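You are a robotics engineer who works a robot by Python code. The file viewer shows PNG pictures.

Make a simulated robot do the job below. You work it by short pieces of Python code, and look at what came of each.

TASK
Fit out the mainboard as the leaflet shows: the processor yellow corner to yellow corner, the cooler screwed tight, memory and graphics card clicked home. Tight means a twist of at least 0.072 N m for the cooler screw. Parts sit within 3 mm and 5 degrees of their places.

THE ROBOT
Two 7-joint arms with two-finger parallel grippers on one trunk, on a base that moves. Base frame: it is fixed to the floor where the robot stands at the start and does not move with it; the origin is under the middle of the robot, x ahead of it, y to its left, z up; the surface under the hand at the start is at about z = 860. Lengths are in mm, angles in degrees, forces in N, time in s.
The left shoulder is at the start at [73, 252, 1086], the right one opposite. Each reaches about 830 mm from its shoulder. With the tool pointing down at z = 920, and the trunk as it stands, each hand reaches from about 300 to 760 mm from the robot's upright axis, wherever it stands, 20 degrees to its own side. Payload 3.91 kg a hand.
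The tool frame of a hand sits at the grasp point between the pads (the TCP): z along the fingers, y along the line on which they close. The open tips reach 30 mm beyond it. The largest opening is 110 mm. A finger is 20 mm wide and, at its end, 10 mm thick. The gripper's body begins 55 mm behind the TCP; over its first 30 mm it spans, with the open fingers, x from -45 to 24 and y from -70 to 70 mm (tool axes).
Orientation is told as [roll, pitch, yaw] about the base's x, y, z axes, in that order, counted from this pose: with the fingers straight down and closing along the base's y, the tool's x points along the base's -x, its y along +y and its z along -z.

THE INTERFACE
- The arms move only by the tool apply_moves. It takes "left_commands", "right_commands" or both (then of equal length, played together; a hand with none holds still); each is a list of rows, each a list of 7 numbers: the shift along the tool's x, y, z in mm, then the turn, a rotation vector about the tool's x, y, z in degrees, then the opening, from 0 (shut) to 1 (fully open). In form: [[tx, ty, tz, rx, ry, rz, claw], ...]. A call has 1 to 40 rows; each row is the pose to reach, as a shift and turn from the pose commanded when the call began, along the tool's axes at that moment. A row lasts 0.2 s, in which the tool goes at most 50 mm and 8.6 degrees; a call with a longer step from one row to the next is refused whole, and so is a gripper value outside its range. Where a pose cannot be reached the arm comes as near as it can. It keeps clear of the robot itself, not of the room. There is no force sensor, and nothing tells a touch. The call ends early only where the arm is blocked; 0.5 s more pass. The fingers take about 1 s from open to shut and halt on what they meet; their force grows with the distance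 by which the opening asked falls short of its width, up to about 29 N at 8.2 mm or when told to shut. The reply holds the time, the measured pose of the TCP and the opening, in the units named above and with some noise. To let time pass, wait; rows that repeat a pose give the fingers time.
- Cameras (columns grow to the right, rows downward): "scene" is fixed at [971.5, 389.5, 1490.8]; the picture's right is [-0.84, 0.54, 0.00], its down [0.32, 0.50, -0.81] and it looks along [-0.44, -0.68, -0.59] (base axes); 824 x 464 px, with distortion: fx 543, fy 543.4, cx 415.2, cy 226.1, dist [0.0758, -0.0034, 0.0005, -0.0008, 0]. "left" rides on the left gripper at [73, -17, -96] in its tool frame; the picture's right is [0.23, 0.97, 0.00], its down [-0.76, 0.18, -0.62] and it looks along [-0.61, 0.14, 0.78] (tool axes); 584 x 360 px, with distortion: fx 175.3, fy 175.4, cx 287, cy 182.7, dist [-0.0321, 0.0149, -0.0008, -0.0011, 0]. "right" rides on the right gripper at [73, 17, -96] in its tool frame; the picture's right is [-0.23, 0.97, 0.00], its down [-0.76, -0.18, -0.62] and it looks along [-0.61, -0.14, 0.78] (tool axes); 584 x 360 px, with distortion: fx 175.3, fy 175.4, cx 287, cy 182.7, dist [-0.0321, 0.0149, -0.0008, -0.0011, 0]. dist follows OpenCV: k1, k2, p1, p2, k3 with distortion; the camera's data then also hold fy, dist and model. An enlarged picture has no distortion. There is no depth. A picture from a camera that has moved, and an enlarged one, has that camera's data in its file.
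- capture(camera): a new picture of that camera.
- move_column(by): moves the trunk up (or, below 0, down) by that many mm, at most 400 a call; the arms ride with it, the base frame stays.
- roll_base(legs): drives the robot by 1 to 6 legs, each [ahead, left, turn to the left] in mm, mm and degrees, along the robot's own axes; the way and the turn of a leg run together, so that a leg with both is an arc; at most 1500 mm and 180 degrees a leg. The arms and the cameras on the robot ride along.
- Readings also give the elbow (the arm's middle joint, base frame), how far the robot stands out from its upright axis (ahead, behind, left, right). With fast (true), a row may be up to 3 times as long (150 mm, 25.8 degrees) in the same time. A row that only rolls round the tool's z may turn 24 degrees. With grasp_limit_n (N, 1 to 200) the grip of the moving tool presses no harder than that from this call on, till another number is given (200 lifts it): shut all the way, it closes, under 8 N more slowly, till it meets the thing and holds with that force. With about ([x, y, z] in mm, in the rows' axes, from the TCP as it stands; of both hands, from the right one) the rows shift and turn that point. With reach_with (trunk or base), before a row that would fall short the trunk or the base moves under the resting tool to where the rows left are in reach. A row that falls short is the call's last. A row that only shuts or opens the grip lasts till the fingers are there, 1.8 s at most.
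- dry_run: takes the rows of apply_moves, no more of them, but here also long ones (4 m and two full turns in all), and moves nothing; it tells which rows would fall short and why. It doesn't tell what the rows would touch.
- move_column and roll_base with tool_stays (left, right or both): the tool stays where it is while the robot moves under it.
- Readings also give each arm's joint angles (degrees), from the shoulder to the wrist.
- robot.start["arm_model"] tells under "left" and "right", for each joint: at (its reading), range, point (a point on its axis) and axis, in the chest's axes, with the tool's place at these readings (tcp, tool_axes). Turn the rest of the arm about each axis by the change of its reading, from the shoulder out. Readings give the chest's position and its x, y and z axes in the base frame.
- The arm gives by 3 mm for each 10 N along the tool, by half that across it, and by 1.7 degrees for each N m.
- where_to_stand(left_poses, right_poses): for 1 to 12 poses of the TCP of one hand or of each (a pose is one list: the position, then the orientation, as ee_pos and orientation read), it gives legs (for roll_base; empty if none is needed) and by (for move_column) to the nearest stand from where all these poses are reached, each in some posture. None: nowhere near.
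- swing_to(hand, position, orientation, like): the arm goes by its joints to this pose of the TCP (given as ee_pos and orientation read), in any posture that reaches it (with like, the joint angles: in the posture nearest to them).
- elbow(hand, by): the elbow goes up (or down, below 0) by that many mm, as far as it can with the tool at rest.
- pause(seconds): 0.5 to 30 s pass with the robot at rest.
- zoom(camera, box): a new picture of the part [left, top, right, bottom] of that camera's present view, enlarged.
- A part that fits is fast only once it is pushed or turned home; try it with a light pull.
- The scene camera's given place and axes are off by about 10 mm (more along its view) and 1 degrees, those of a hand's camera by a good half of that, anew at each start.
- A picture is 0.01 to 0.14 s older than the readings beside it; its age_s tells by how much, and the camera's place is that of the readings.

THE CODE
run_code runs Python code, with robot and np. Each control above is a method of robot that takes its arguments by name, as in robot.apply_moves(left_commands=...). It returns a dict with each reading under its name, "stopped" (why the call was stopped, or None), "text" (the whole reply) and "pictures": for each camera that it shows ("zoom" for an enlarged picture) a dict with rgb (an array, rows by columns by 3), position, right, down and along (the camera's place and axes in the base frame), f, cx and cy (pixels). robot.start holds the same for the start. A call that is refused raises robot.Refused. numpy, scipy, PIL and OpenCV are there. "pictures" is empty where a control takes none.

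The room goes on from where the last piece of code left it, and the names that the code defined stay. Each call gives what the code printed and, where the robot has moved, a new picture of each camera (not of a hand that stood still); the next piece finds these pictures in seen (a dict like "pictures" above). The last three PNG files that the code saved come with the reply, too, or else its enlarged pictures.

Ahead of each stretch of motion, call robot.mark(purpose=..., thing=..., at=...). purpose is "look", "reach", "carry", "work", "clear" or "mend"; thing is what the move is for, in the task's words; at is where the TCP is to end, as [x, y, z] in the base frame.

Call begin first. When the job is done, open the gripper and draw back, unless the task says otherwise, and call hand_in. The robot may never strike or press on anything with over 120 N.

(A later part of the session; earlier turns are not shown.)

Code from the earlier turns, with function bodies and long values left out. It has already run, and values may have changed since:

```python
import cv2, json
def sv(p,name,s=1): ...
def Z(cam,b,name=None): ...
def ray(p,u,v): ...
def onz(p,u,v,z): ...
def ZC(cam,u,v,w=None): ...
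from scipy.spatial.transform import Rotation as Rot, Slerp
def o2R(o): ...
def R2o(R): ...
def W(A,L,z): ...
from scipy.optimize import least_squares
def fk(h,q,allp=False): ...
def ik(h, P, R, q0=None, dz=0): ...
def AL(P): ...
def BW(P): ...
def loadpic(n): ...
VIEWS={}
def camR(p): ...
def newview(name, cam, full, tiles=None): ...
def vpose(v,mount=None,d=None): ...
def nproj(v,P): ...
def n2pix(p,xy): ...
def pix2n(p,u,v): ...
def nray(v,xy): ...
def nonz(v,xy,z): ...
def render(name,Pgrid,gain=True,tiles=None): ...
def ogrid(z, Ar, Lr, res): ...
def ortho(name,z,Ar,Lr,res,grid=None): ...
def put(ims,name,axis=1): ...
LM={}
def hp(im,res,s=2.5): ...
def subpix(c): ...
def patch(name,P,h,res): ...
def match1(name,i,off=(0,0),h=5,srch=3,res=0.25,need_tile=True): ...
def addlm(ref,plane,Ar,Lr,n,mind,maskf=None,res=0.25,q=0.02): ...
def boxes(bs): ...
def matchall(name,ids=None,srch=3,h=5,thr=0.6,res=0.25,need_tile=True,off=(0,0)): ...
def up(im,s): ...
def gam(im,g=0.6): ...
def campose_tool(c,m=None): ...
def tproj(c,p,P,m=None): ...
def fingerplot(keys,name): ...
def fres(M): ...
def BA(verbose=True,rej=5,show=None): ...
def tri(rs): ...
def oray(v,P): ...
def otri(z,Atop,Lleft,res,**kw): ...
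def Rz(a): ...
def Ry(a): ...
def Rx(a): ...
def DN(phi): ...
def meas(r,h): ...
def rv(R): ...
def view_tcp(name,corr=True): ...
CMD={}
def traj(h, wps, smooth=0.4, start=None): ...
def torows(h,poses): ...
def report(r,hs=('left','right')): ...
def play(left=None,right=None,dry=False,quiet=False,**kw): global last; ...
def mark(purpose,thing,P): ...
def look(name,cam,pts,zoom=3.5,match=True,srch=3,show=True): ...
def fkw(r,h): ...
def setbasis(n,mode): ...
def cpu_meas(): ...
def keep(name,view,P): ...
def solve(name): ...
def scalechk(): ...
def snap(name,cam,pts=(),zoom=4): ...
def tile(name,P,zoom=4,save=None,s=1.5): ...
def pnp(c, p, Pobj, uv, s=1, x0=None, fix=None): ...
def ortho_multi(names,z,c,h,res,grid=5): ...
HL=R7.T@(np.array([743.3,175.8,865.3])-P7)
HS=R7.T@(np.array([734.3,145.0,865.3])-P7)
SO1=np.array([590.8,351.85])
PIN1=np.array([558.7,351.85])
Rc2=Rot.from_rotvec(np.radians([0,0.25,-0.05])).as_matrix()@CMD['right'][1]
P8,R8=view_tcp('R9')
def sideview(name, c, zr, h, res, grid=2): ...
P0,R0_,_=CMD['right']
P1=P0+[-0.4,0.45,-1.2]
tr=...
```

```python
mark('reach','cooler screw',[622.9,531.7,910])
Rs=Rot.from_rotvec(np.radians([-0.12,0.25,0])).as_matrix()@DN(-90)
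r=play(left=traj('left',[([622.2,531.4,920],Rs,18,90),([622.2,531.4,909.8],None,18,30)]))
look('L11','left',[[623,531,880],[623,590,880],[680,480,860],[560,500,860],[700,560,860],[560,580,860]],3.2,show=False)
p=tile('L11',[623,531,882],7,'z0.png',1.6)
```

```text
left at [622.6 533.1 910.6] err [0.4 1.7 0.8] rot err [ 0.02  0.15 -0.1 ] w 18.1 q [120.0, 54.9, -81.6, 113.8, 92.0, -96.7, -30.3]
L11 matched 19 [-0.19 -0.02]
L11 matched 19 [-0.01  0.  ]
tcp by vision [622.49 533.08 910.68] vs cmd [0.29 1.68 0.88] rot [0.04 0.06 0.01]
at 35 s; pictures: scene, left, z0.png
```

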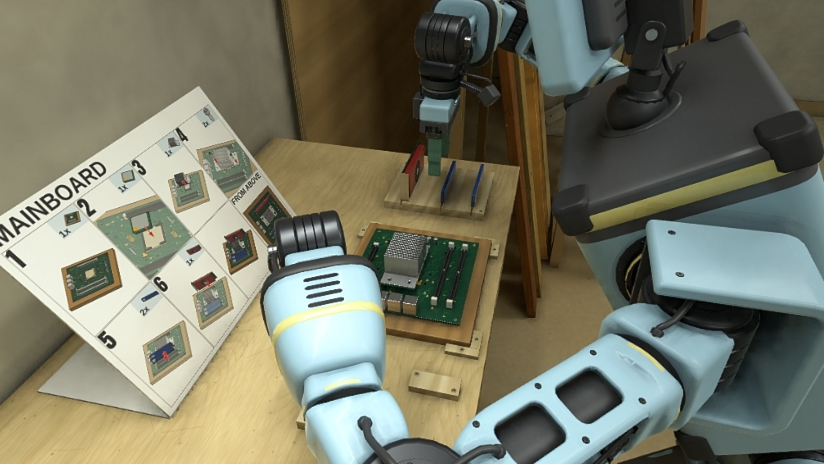

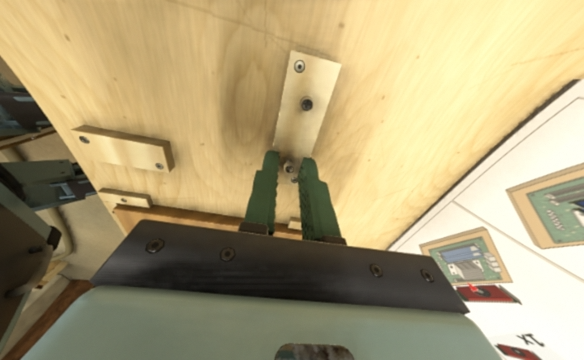

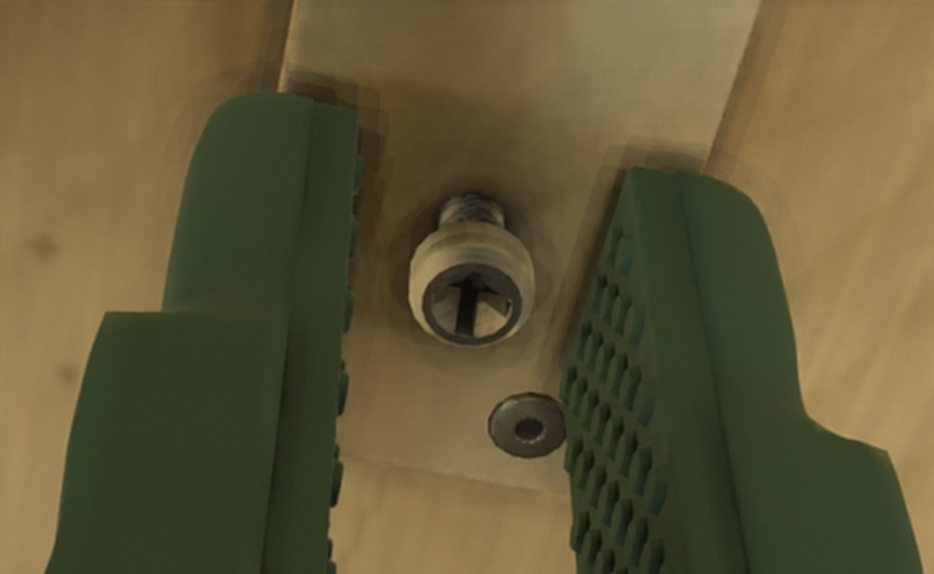

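```python
P0,R0_,_=CMD['left']; P1=P0+[0.4,-0.2,-0.8]
r=play(left=[(P1,R0_,14),(P1,R0_,0)],grasp_limit_n=20)
look('L12','left',[[623,531,880],[623,590,880],[680,480,860],[560,500,860],[700,560,860],[560,580,860]],3.2,show=False)
p=tile('L12',[623,531,882],7,'z0.png',1.6)
mark('carry','cooler screw',[590.8,353,945])
tr=traj('left',[(P1+[0,0,25],None,0,50),([618,510,985],None,0,180),([592,362,985],None,0,200),([590.3,352.5,975],None,0,100),([590.3,352.5,955],None,0,60)],smooth=0.4)
r=play(left=tr)
look('L13','left',[[591,352,900],[635,330,883],[520,330,883],[520,385,883],[635,385,883],[580,450,870]],3.5,show=False)
p=tile('L13',[591,352,912],6,'z1.png',2)
```

```text
left at [621.8 530.9 909.3] err [-0.8 -0.3  0.3] rot err [ 0.02  0.15 -0.1 ] w 8.2 q [119.8, 54.7, -81.7, 113.7, 91.8, -96.6, -30.2]
L12 matched 21 [-1.49 -1.  ]
L12 matched 21 [-0. -0.]
tcp by vision [622.81 531.76 909.34] vs cmd [0.21 0.56 0.34] rot [0.04 0.04 0.02]
left at [593.2 353.  955.1] err [2.9 0.5 0.1] rot err [ 0.02  0.15 -0.1 ] w 8.1 q [125.2, 27.6, -81.2, 110.4, 97.0, -98.6, -5.6]
L13 matched 33 [ 0.97 -0.21]
L13 matched 33 [0.02 0.01]
tcp by vision [592.22 353.28 955.44] vs cmd [1.92 0.78 0.44] rot [-0.01  0.15  0.  ]
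at 39 s; pictures: scene, left, z0.png, z1.png
```

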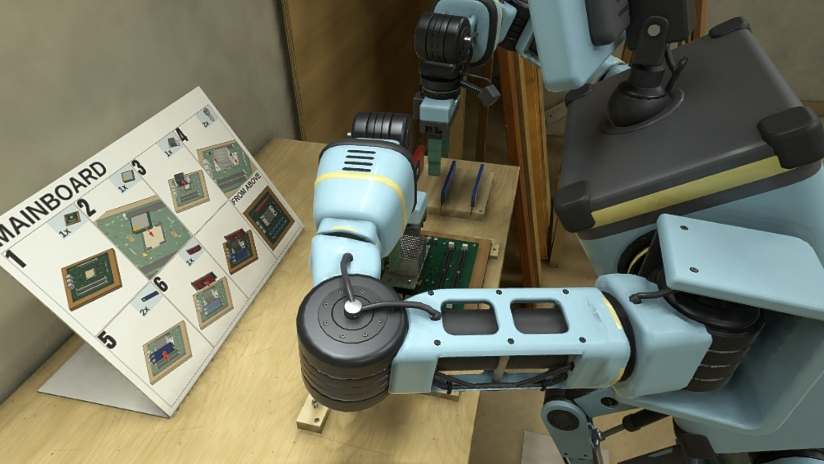

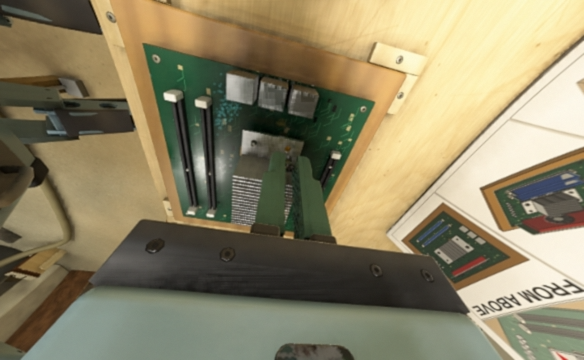

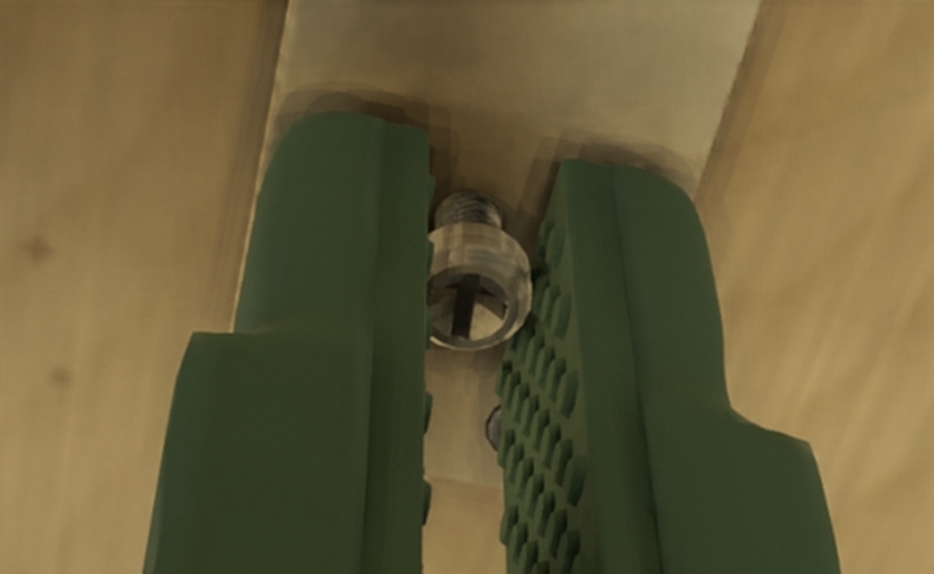

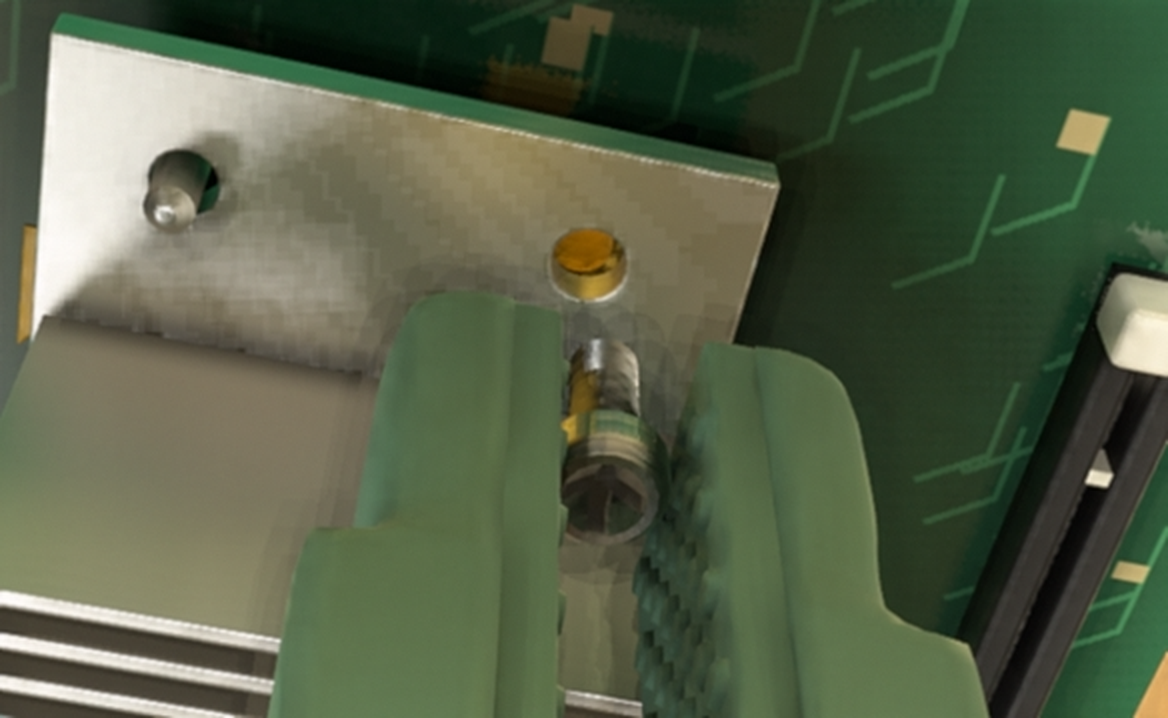

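```python
P12,R12=view_tcp('L12'); HT=R12.T@(np.array([622.9,531.7,885.1])-P12); print(HT)
P13,R13=view_tcp('L13'); c=P13+R13@HT; print(c)
snap('S5','scene',[[592,353,915]],10)
look('R11','right',[[592,353,925],[640,230,883],[500,240,883],[520,330,883]],7,show=False)
put([sideview(n,c,(895,940),10,0.06) for n in ('L13','S5','R11')],'z0.png')
put([ortho_multi(['L12'],885.1,(622.9,531.7),8,0.04,2),ortho_multi(['L13'],c[2],c,8,0.04,2),ortho_multi(['L13'],897,SO1,8,0.04,2)],'z1.png')
```

```text
[5.83707229e-03 1.37615244e-01 2.42133314e+01]
[592.19307638 353.228135   931.22680384]
R11 matched 26 [0.54 0.48]
R11 matched 26 [0.01 0.01]
tcp by vision [ 559.47  130.49 1019.78] vs cmd [-0.53  0.49 -0.22] rot [ 0.14 -0.13  0.12]
at 39 s; pictures: z0.png, z1.png
```

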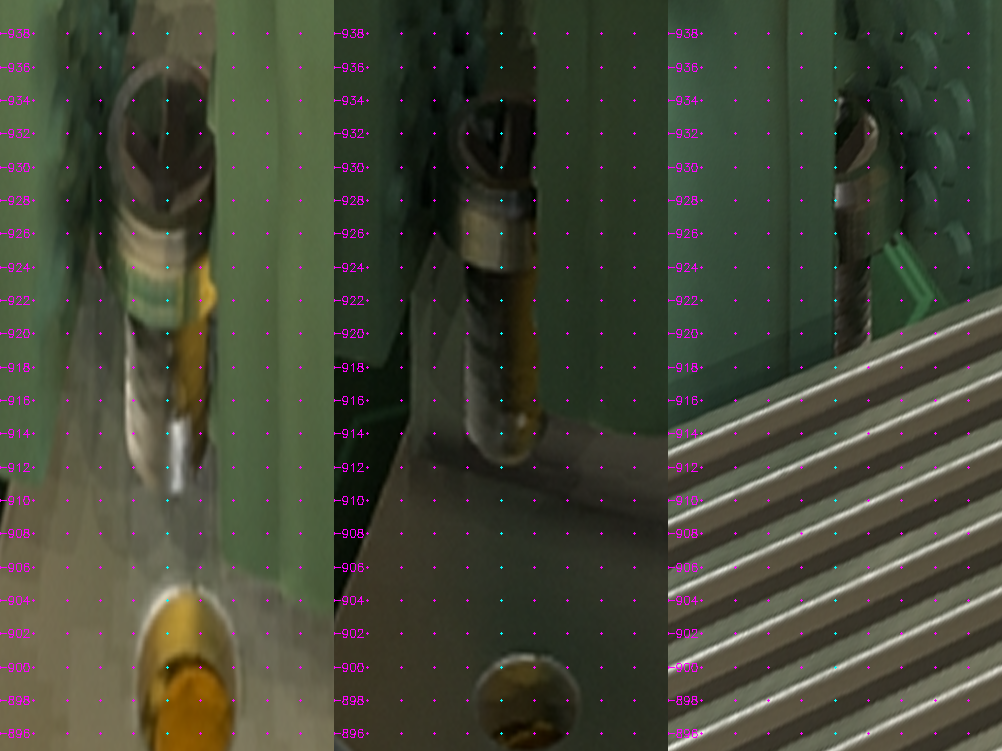

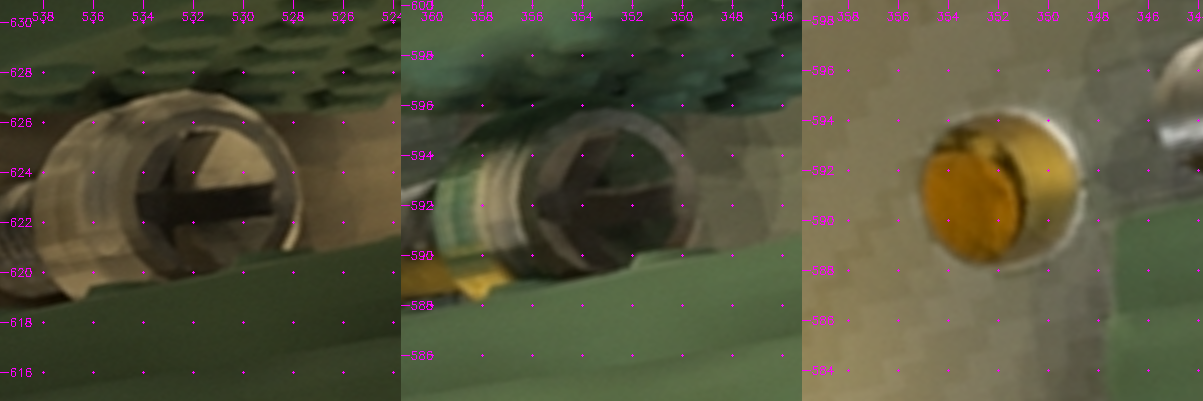

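```python
TIP=HT+[0,0,17.5]; H1=np.array([590.9,351.95,897])
r=play(left=traj('left',[(CMD['left'][0]+[-1.3,-1.2,-14.5],None,0,30)],smooth=0.4))
look('L14','left',[[591,352,900],[635,330,883],[520,330,883],[520,385,883],[635,385,883]],3.5,show=False)
P,R=view_tcp('L14'); print('tip',(P+R@TIP).round(2),'hole',H1)
p=tile('L14',[591,352,903],7,'z0.png',1.6)
```

```text
left at [588.7 352.  941.1] err [-0.3  0.7  0.6] rot err [ 0.02  0.15 -0.1 ] w 8.1 q [123.7, 27.6, -82.0, 111.5, 95.3, -97.6, -4.8]
L14 matched 35 [-0.07  0.12]
L14 matched 35 [ 0.01 -0.  ]
tcp by vision [588.92 351.68 940.67] vs cmd [-0.08  0.38  0.17] rot [0.   0.1  0.01]
tip [588.81 351.61 898.96] hole [590.9  351.95 897.  ]
at 40 s; pictures: scene, left, z0.png
```

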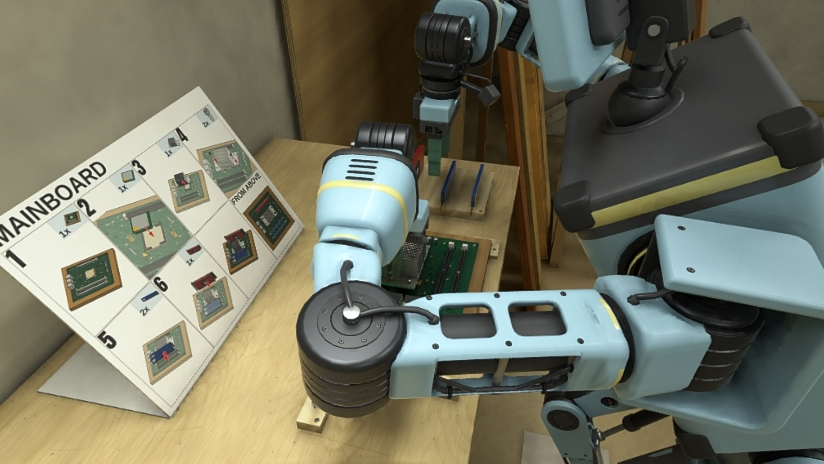

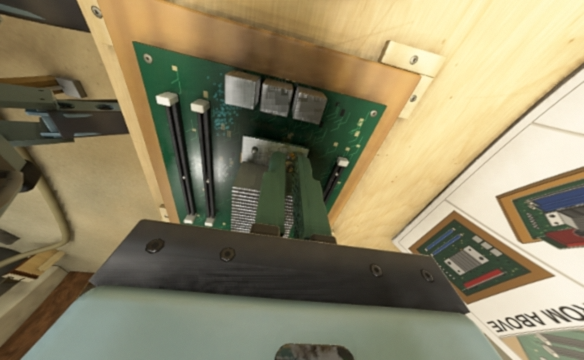

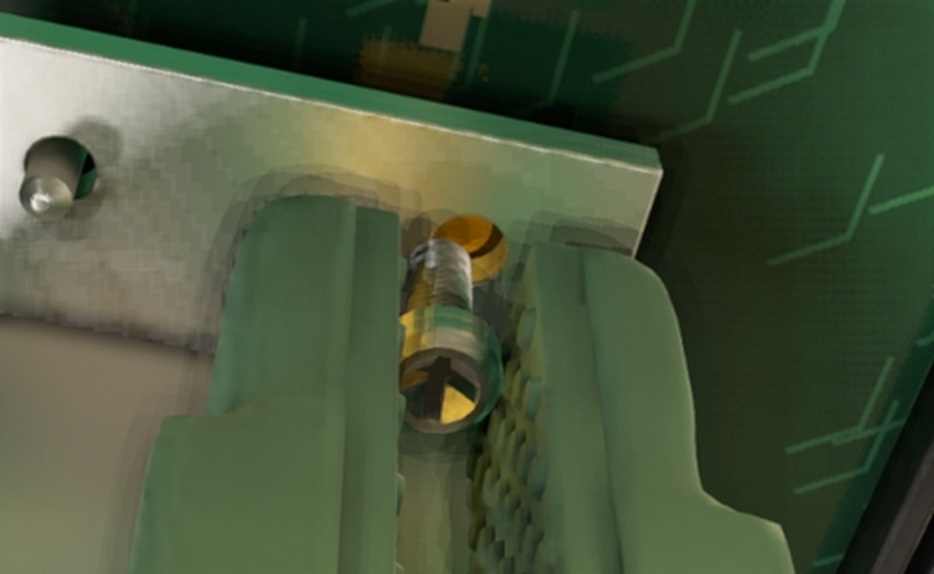

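```python
def quick(name,cam,pts,zoom=3.2):
    snap(name,cam,pts,zoom); v=VIEWS[name]
    for srch in (3,1.2):
        n=0; Ps=[];xs=[]
        for i,lm in LM.items():
            if lm.get('gone') or lm['plane'] is None: continue
            xy,dep=nproj(name,lm['P'])
            if dep<20 or np.abs(xy).max()>1.6: continue
            if not any((lambda uv:(uv>8).all() and uv[0]<p['rgb'].shape[1]-8 and uv[1]<p['rgb'].shape[0]-8)(n2pix(p,xy)) for p in v['tiles']): continue
            m=match1(name,i,(0,0),5,srch,0.25)
            if m and m[1]>0.65: Ps.append(lm['P']); xs.append(nproj(name,m[0])[0])
        if len(Ps)<3: print('few marks',len(Ps)); break
        Ps=np.array(Ps); xs=np.array(xs)
        def f(d):
            pos,R=vpose(v,None,d); c=(Ps-pos)@R; return np.r_[((c[:,:2]/c[:,2:]-xs)/5e-4).ravel(),d/np.array([.6]*3+[.12]*3)]
        so=least_squares(f,v['d'],loss='soft_l1',f_scale=1.0); v['d']=so.x
    P,R=view_tcp(name); print(name,'marks',len(Ps),'med',np.median(np.abs(so.fun)).round(2) if len(Ps)>=3 else None,'tcp',P.round(2),'vs cmd',(P-CMD[cam][0]).round(2),'rot',rv(R@CMD[cam][1].T).round(2)); return P,R
r=play(left=traj('left',[(CMD['left'][0]+[1.9,0.25,-0.8],None,0,10)],smooth=0.2))
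PT1=[[591,352,900],[635,330,883],[520,330,883],[520,385,883],[635,385,883]]
P,R=quick('L15','left',PT1); print('tip',(P+R@TIP).round(2),'hole',H1)
p=tile('L15',[591,352,903],7,'z0.png',1.6)
```

```text
left at [590.6 351.2 940.5] err [-0.3 -0.4  0.8] rot err [ 0.02  0.15 -0.1 ] w 8.1 q [123.7, 27.4, -82.0, 111.0, 95.2, -97.6, -5.2]
L15 marks 35 med 0.29 tcp [591.05 351.15 940.57] vs cmd [ 0.15 -0.4   0.87] rot [-0.05  0.11 -0.01]
tip [590.92 351.04 898.85] hole [590.9  351.95 897.  ]
at 41 s; pictures: scene, z0.png
```

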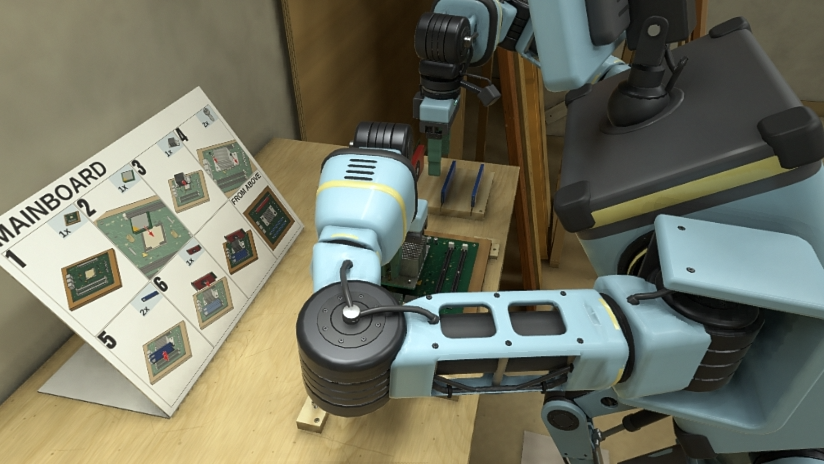

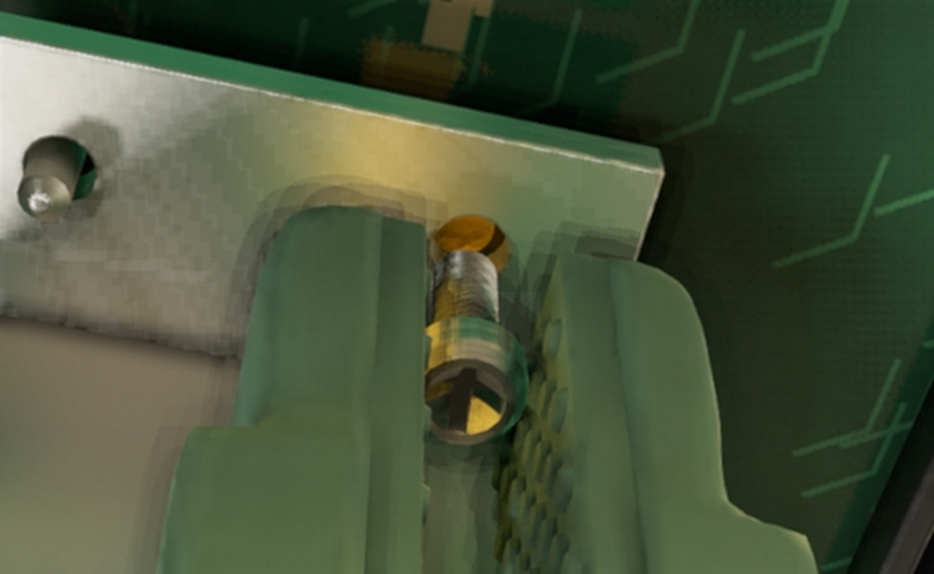

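```python
P0=CMD['left'][0]
r=play(left=traj('left',[(P0+[0,0.6,-0.8],None,0,5),(P0+[0,0.6,-6],None,0,10)],smooth=0.2))
P,R=quick('L16','left',PT1); print('tip',(P+R@TIP).round(2),'hole',H1)
p=tile('L16',[591,352,903],7,'z0.png',1.6)
```

```text
left at [591.9 351.  934. ] err [ 1.  -1.1  0.3] rot err [ 0.02  0.15 -0.1 ] w 8.1 q [123.0, 27.5, -82.4, 111.2, 94.5, -97.2, -5.1]
L16 marks 35 med 0.36 tcp [591.04 351.23 934.32] vs cmd [ 0.14 -0.92  0.62] rot [-0.04  0.09 -0.01]
tip [590.93 351.12 892.6 ] hole [590.9  351.95 897.  ]
at 43 s; pictures: scene, left, z0.png
```

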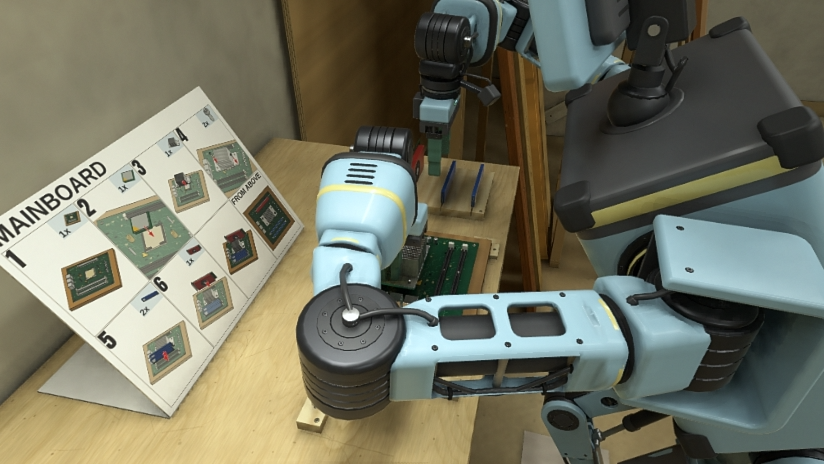

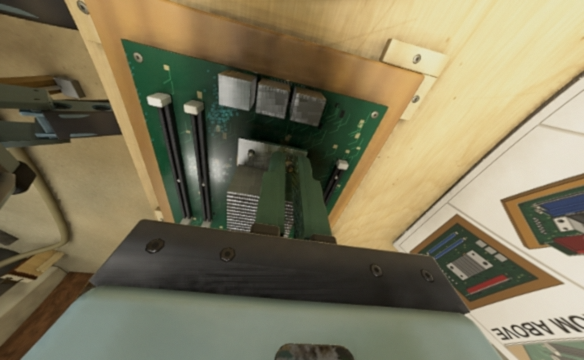

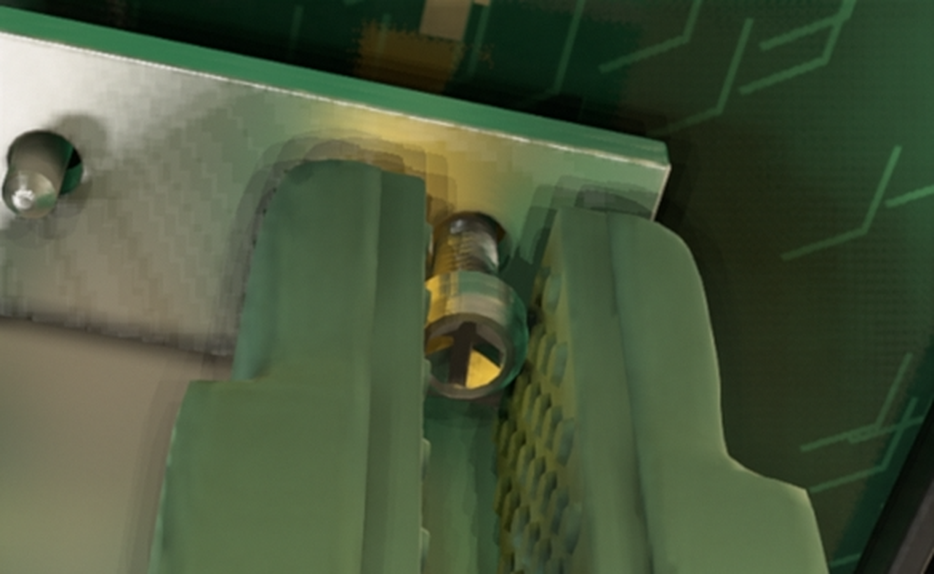

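```python
P0=CMD['left'][0]
r=play(left=traj('left',[(P0+[-0.1,0.7,-0.3],None,0,5),(P0+[-0.1,0.7,-3],None,0,8)],smooth=0.2))
P,R=quick('L17','left',PT1); print('tip',(P+R@TIP).round(2),'hole',H1)
p=tile('L17',[591,352,903],7,'z0.png',1.6)
c=P+R@HT; put([ortho_multi(['L17'],c[2],c,8,0.04,2)],'z1.png'); print(c)
```

```text
left at [590.4 353.  930.9] err [-0.4  0.2  0.2] rot err [-0.08  0.15 -0.1 ] w 8.1 q [122.6, 27.9, -82.5, 111.4, 94.1, -96.9, -5.5]
L17 marks 33 med 0.31 tcp [591.3  352.52 930.57] vs cmd [ 0.5  -0.33 -0.13] rot [-0.13  0.13 -0.09]
tip [591.16 352.35 888.86] hole [590.9  351.95 897.  ]
[591.27346077 352.42483317 906.35577234]
at 44 s; pictures: scene, left, z0.png, z1.png
```

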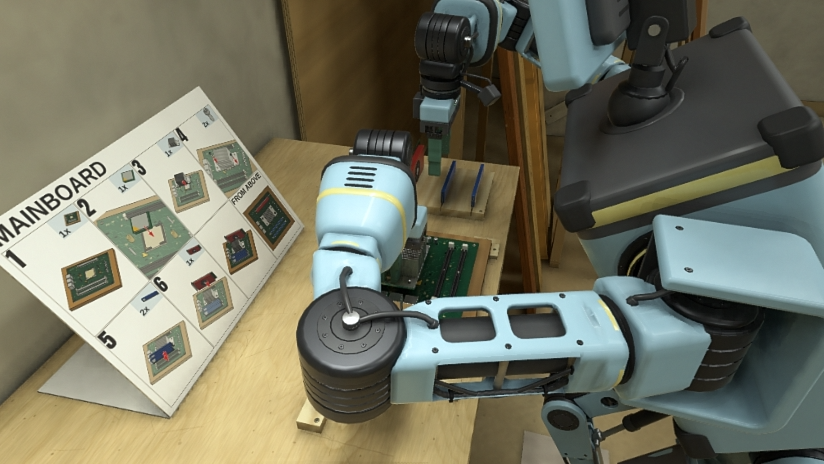

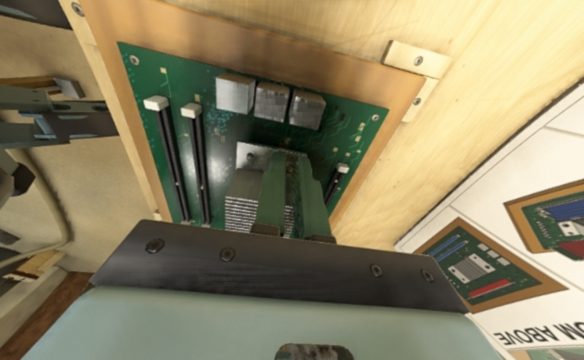

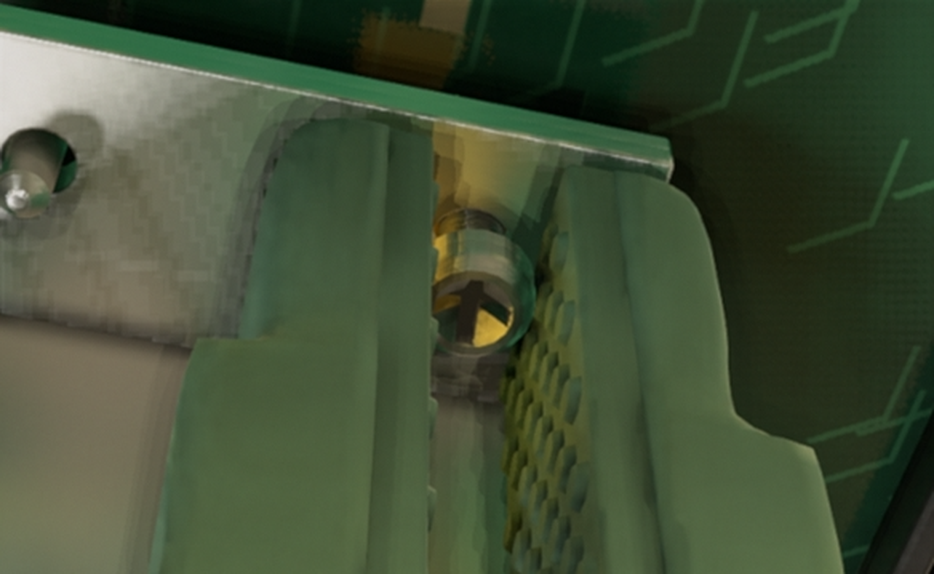

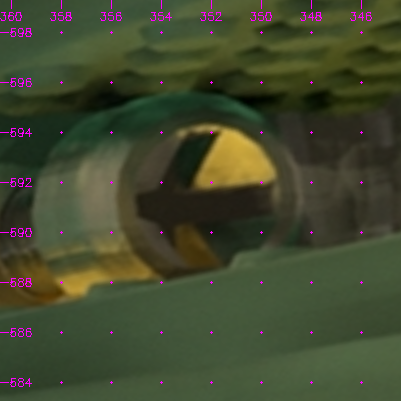

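```python
P0,R0_,_=CMD['left']; P1=P0+[-0.2,-0.3,-1.2]
r=play(left=[(P1,R0_,0),(P1,R0_,0)])
mark('clear','cooler screw',P1+[0,0,45])
tr=[(P1,R0_,15)]
tr+=traj('left',[(P1+[0,1,20],None,16,80),(P1+[0,8,45],None,18,150)],smooth=0.4,start=tr[-1])
r=play(left=tr,quiet=True)
P,R=quick('L18','left',PT1)
p=tile('L18',[591,352,903],8,'z0.png',1.6)
snap('S6','scene',[[591,352,903]],10)
put([sideview(n,H1,(888,915),10,0.06) for n in ('L18','S6')],'z1.png')
```

```text
left at [589.7 352.6 929.7] err [-0.9  0.   0.2] rot err [-0.08  0.15 -0.  ] w 8.3 q [122.5, 27.8, -82.6, 111.2, 94.0, -96.8, -5.5]
L18 marks 49 med 0.26 tcp [590.87 360.95 974.15] vs cmd [ 0.27  0.4  -0.35] rot [-0.09  0.09  0.04]
at 46 s; pictures: scene, left, z0.png, z1.png
```

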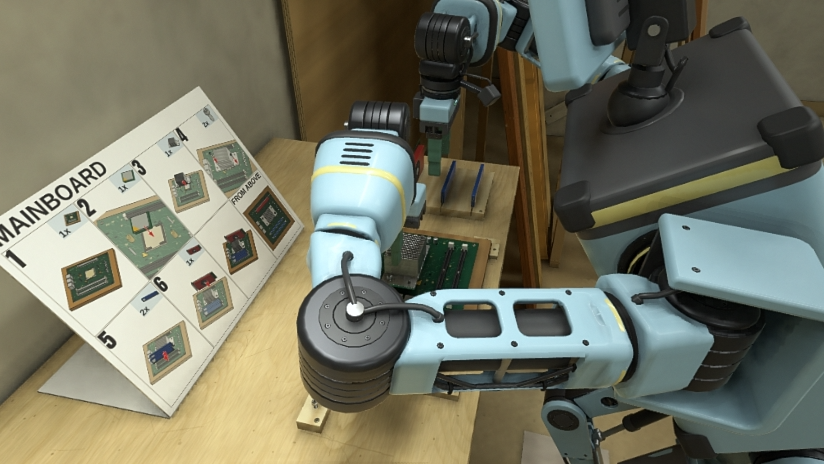

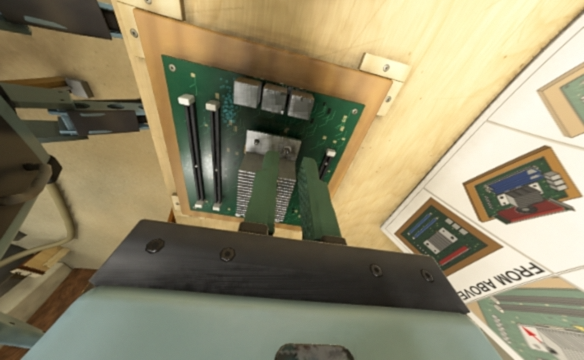

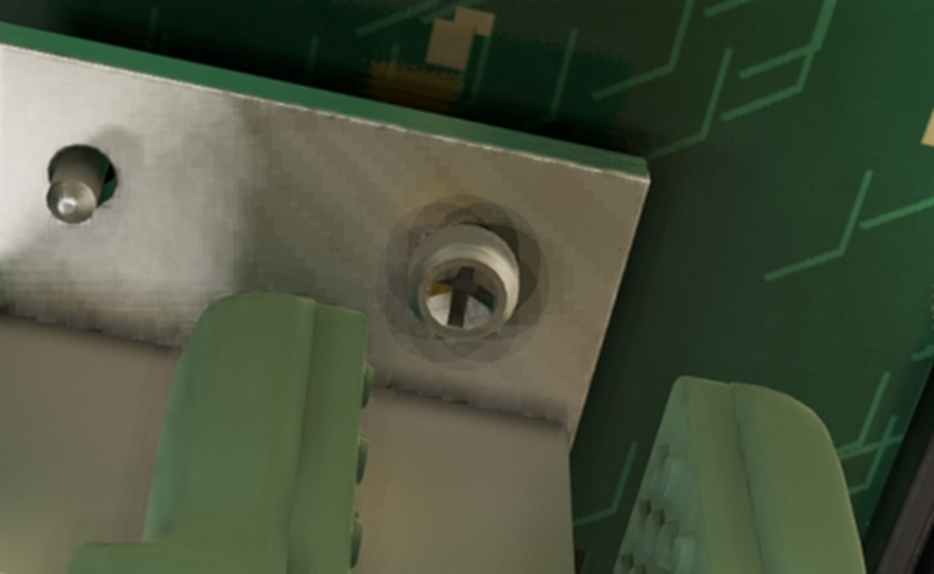

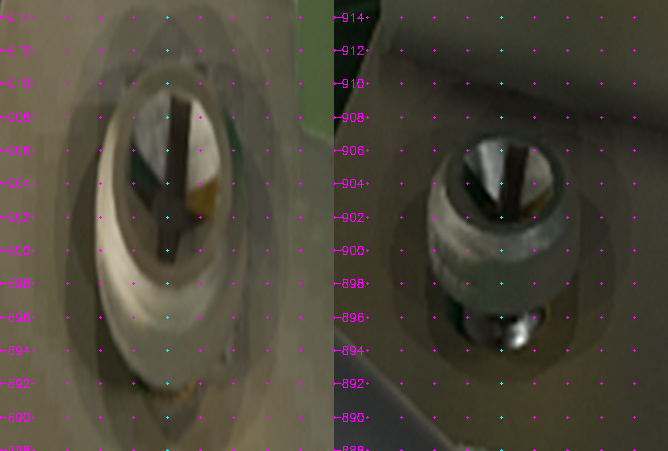

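```python
mark('reach','cooler screw',[622.7,580.6,909])
r=play(left=traj('left',[([620,560,975],None,18,220),([622.4,580.3,960],None,18,120),([622.4,580.3,922],None,18,100),([622.4,580.3,909.2],None,18,30)],smooth=0.4))
PT2=[[623,581,880],[623,531,875],[690,500,860],[560,520,860],[700,590,860],[560,600,860]]
P,R=quick('L19','left',PT2)
p=tile('L19',[623,581,882],7,'z0.png',1.6)
```

```text
left at [620.7 580.2 910. ] err [-1.7 -0.1  0.8] rot err [-0.08  0.15 -0.  ] w 18.3 q [116.2, 61.4, -79.6, 112.9, 90.5, -96.4, -37.9]
L19 marks 23 med 0.38 tcp [621.81 581.01 910.08] vs cmd [-0.59  0.71  0.88] rot [-0.04  0.16 -0.07]
at 49 s; pictures: scene, left, z0.png
```

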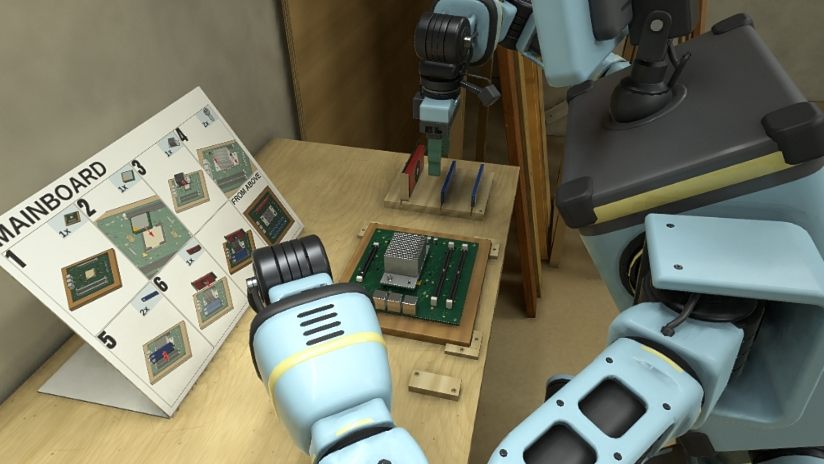

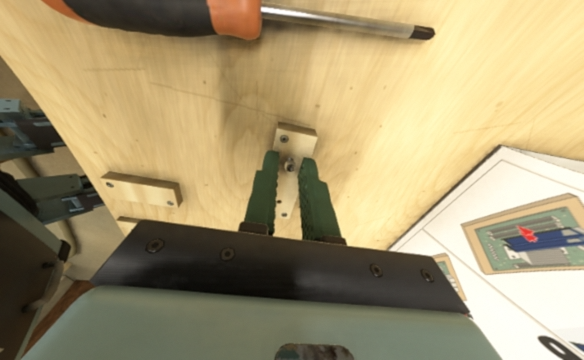

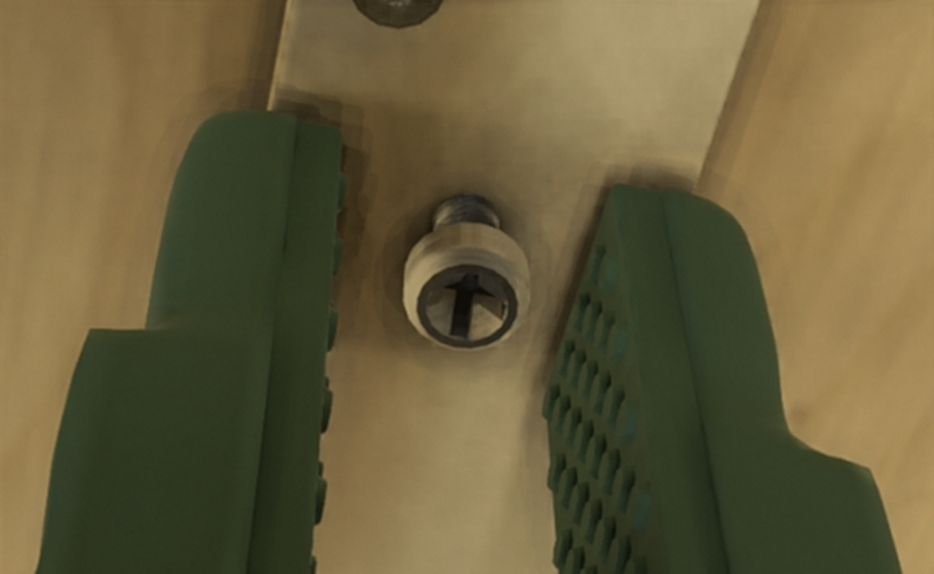

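```python
for Pp in ([520,675,878],[570,675,878],[620,670,872],[680,670,868]): tile('L19',Pp,3.5)
P0,R0_,_=CMD['left']; P1=P0+[0.7,0,-0.3]
r=play(left=[(P1,R0_,14),(P1,R0_,0)],grasp_limit_n=20)
P,R=quick('L20','left',PT2)
put([ortho_multi(['L19','L20'],885.1,(622.7,581.6),8,0.04,2)],'z0.png')
HT2=R.T@(np.array([622.7,581.6,885.1])-P); print(HT2)
H2=np.array([561.1,261.8,897])
mark('carry','cooler screw',[561,261,930])
Pt=H2-R0_@(HT2+[0,0,17.5])
trL=traj('left',[(P1+[0,0,25],None,0,50),([618,560,1000],None,0,180),([565,275,1000],None,0,220),(Pt+[0,-0.5,55],None,0,100),(Pt+[0,-0.5,14],None,0,70)],smooth=0.4)
trR=traj('right',[([555,85,1010],None,70,60)])
play(left=trL,right=trR,dry=True)
r=play(left=trL,right=trR)
PT3=[[500,300,883],[630,310,883],[520,370,883],[630,375,883],[500,230,883],[640,230,883]]
P,R=quick('L21','left',PT3); print('tip',(P+R@(HT2+[0,0,17.5])).round(2),H2)
PT4=[[640,230,883],[500,240,883],[520,330,883],[560,100,870],[660,120,860],[575,250,890]]
quick('R12','right',PT4,4)
p=tile('R12',H2+[0,0,10],7,'z1.png',1.6)
p=tile('L21',H2+[0,0,25],6,'z2.png',1.6)
```

```text
left at [623.1 580.9 909.1] err [-0.   0.6  0.2] rot err [-0.08  0.15 -0.  ] w 8.3 q [116.2, 61.2, -79.6, 112.7, 90.4, -96.4, -38.0]
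L20 marks 24 med 0.37 tcp [623.04 580.86 909.73] vs cmd [-0.06  0.56  0.83] rot [-0.04  0.17 -0.04]
[ 0.80676609 -0.15904688 24.62784927]
17 rows: every row is in reach
left at [561.7 262.  953.6] err [0.3 1.4 0.5] rot err [-0.08  0.05 -0.  ] w 8.3 q [124.8, 12.9, -84.4, 105.1, 95.9, -94.9, 3.4]
right at [ 554.5   85.6 1010.1] err [-0.5  0.6  0.1] rot err [ 0.2 -0.2  0.1] w 69.3 q [135.5, 46.9, -85.7, 122.0, -73.4, 97.2, -104.3]
L21 marks 57 med 0.32 tcp [562.79 261.76 953.61] vs cmd [1.35 1.18 0.48] rot [-0.12  0.03  0.01]
tip [562.42 262.39 911.48] [561.1 261.8 897. ]
R12 marks 71 med 0.36 tcp [ 554.98   85.8  1010.47] vs cmd [-0.02  0.8   0.47] rot [ 0.12 -0.12  0.18]
at 54 s; pictures: scene, right, left, z0.png, z1.png, z2.png
```

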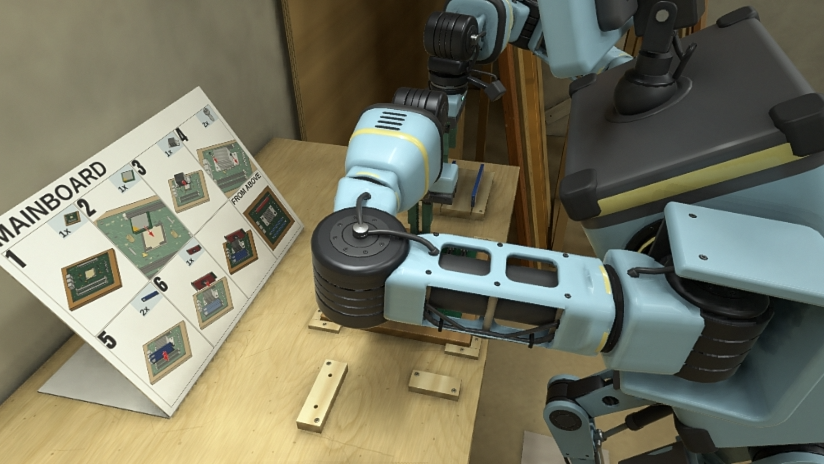

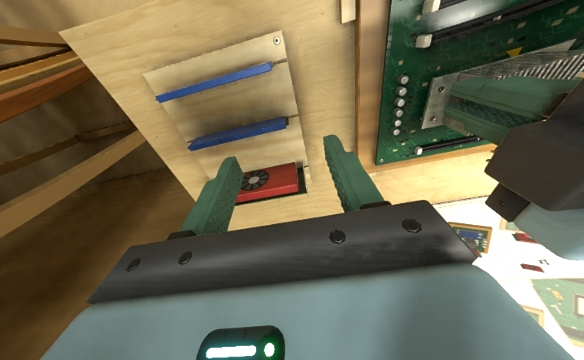

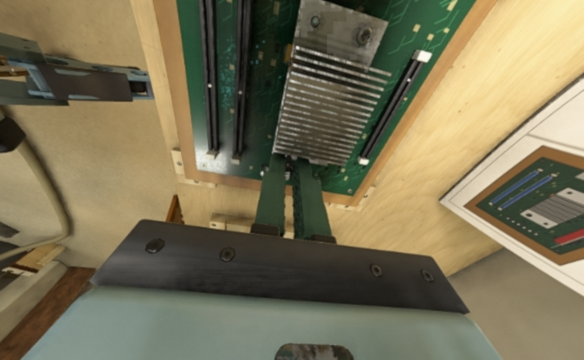

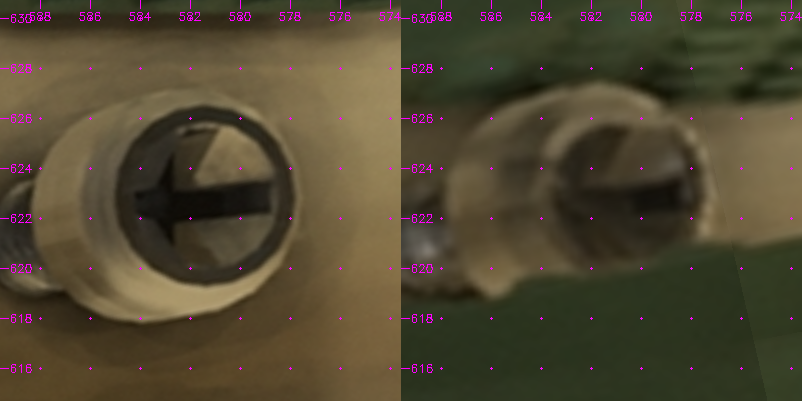

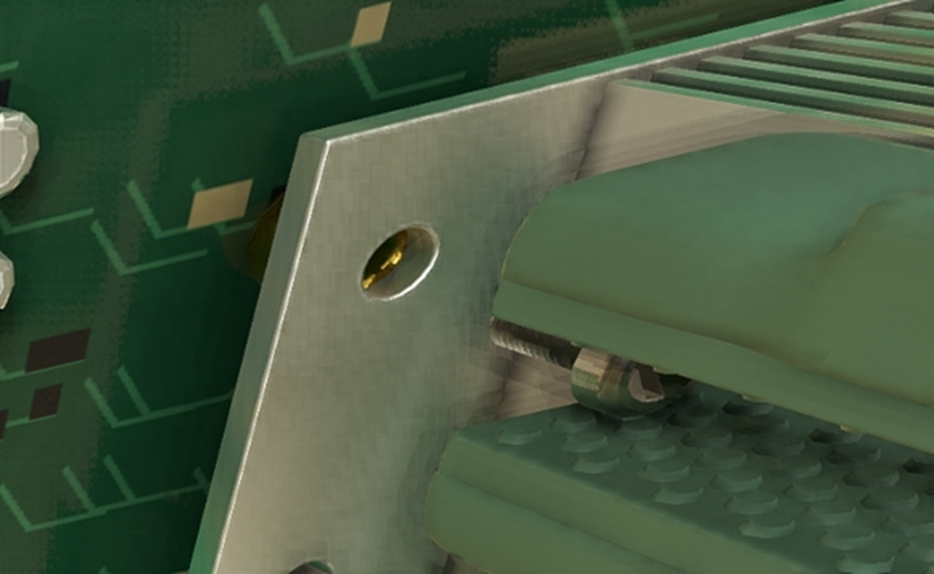

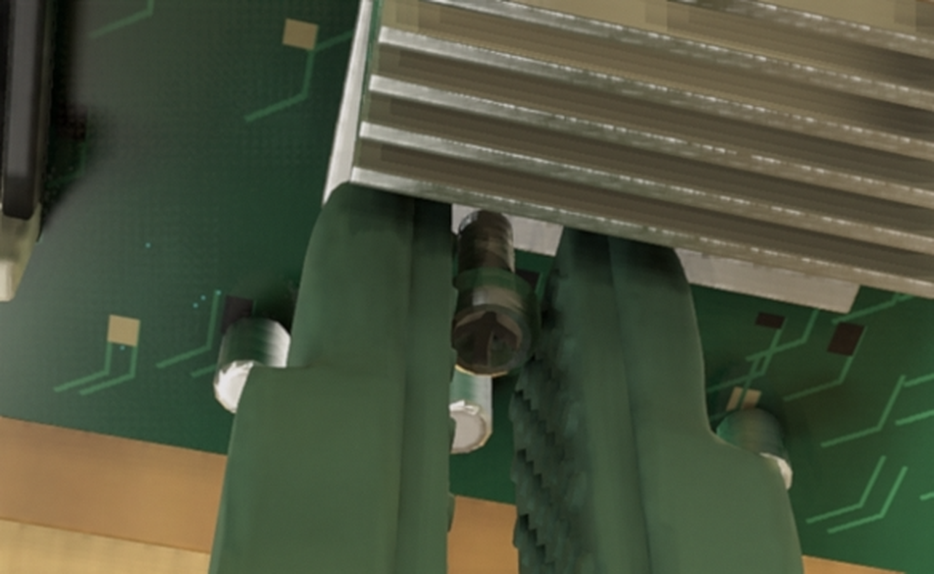

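```python
tile('R12',H2+[0,0,22],10); tile('L21',H2+[0,0,25],10)
P,R=view_tcp('L21'); c=P+R@HT2; print(c)
put([sideview(n,c,(903,938),9,0.05) for n in ('L21','R12')],'z0.png')
put([ortho_multi(['L21','R12'],c[2],c,8,0.04,2)],'z1.png')
```

```text
[562.5067707  262.4621628  928.98121947]
at 54 s; pictures: z0.png, z1.png
```

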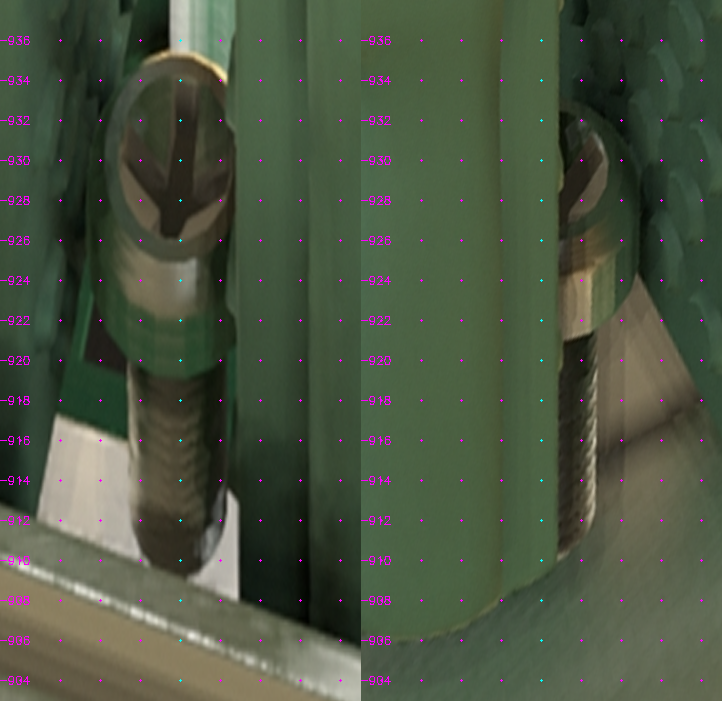

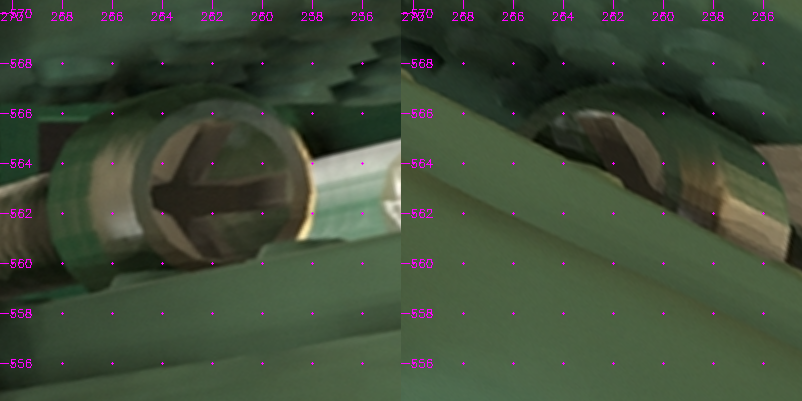

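```python
TIP2=HT2+[-0.55,0.1,17.5]
r=play(left=traj('left',[(CMD['left'][0]+[-0.5,0.5,-12.7],None,0,30)],smooth=0.4))
P,R=quick('L22','left',PT3); print('tip',(P+R@TIP2).round(2),H2)
p=tile('R12',H2+[0,0,5],8,'z1.png',1.6); VIEWS['R12']['tiles'].pop();
```

```text
left at [560.4 260.6 939.8] err [-0.5 -0.5 -0.6] rot err [-0.08  0.15 -0.  ] w 8.3 q [123.6, 12.8, -85.4, 105.6, 94.5, -94.1, 3.9]
L22 marks 53 med 0.37 tcp [560.86 260.43 940.78] vs cmd [-0.08 -0.65  0.35] rot [-0.08  0.08  0.02]
tip [560.56 260.54 898.65] [561.1 261.8 897. ]
at 55 s; pictures: scene, left, z1.png
```

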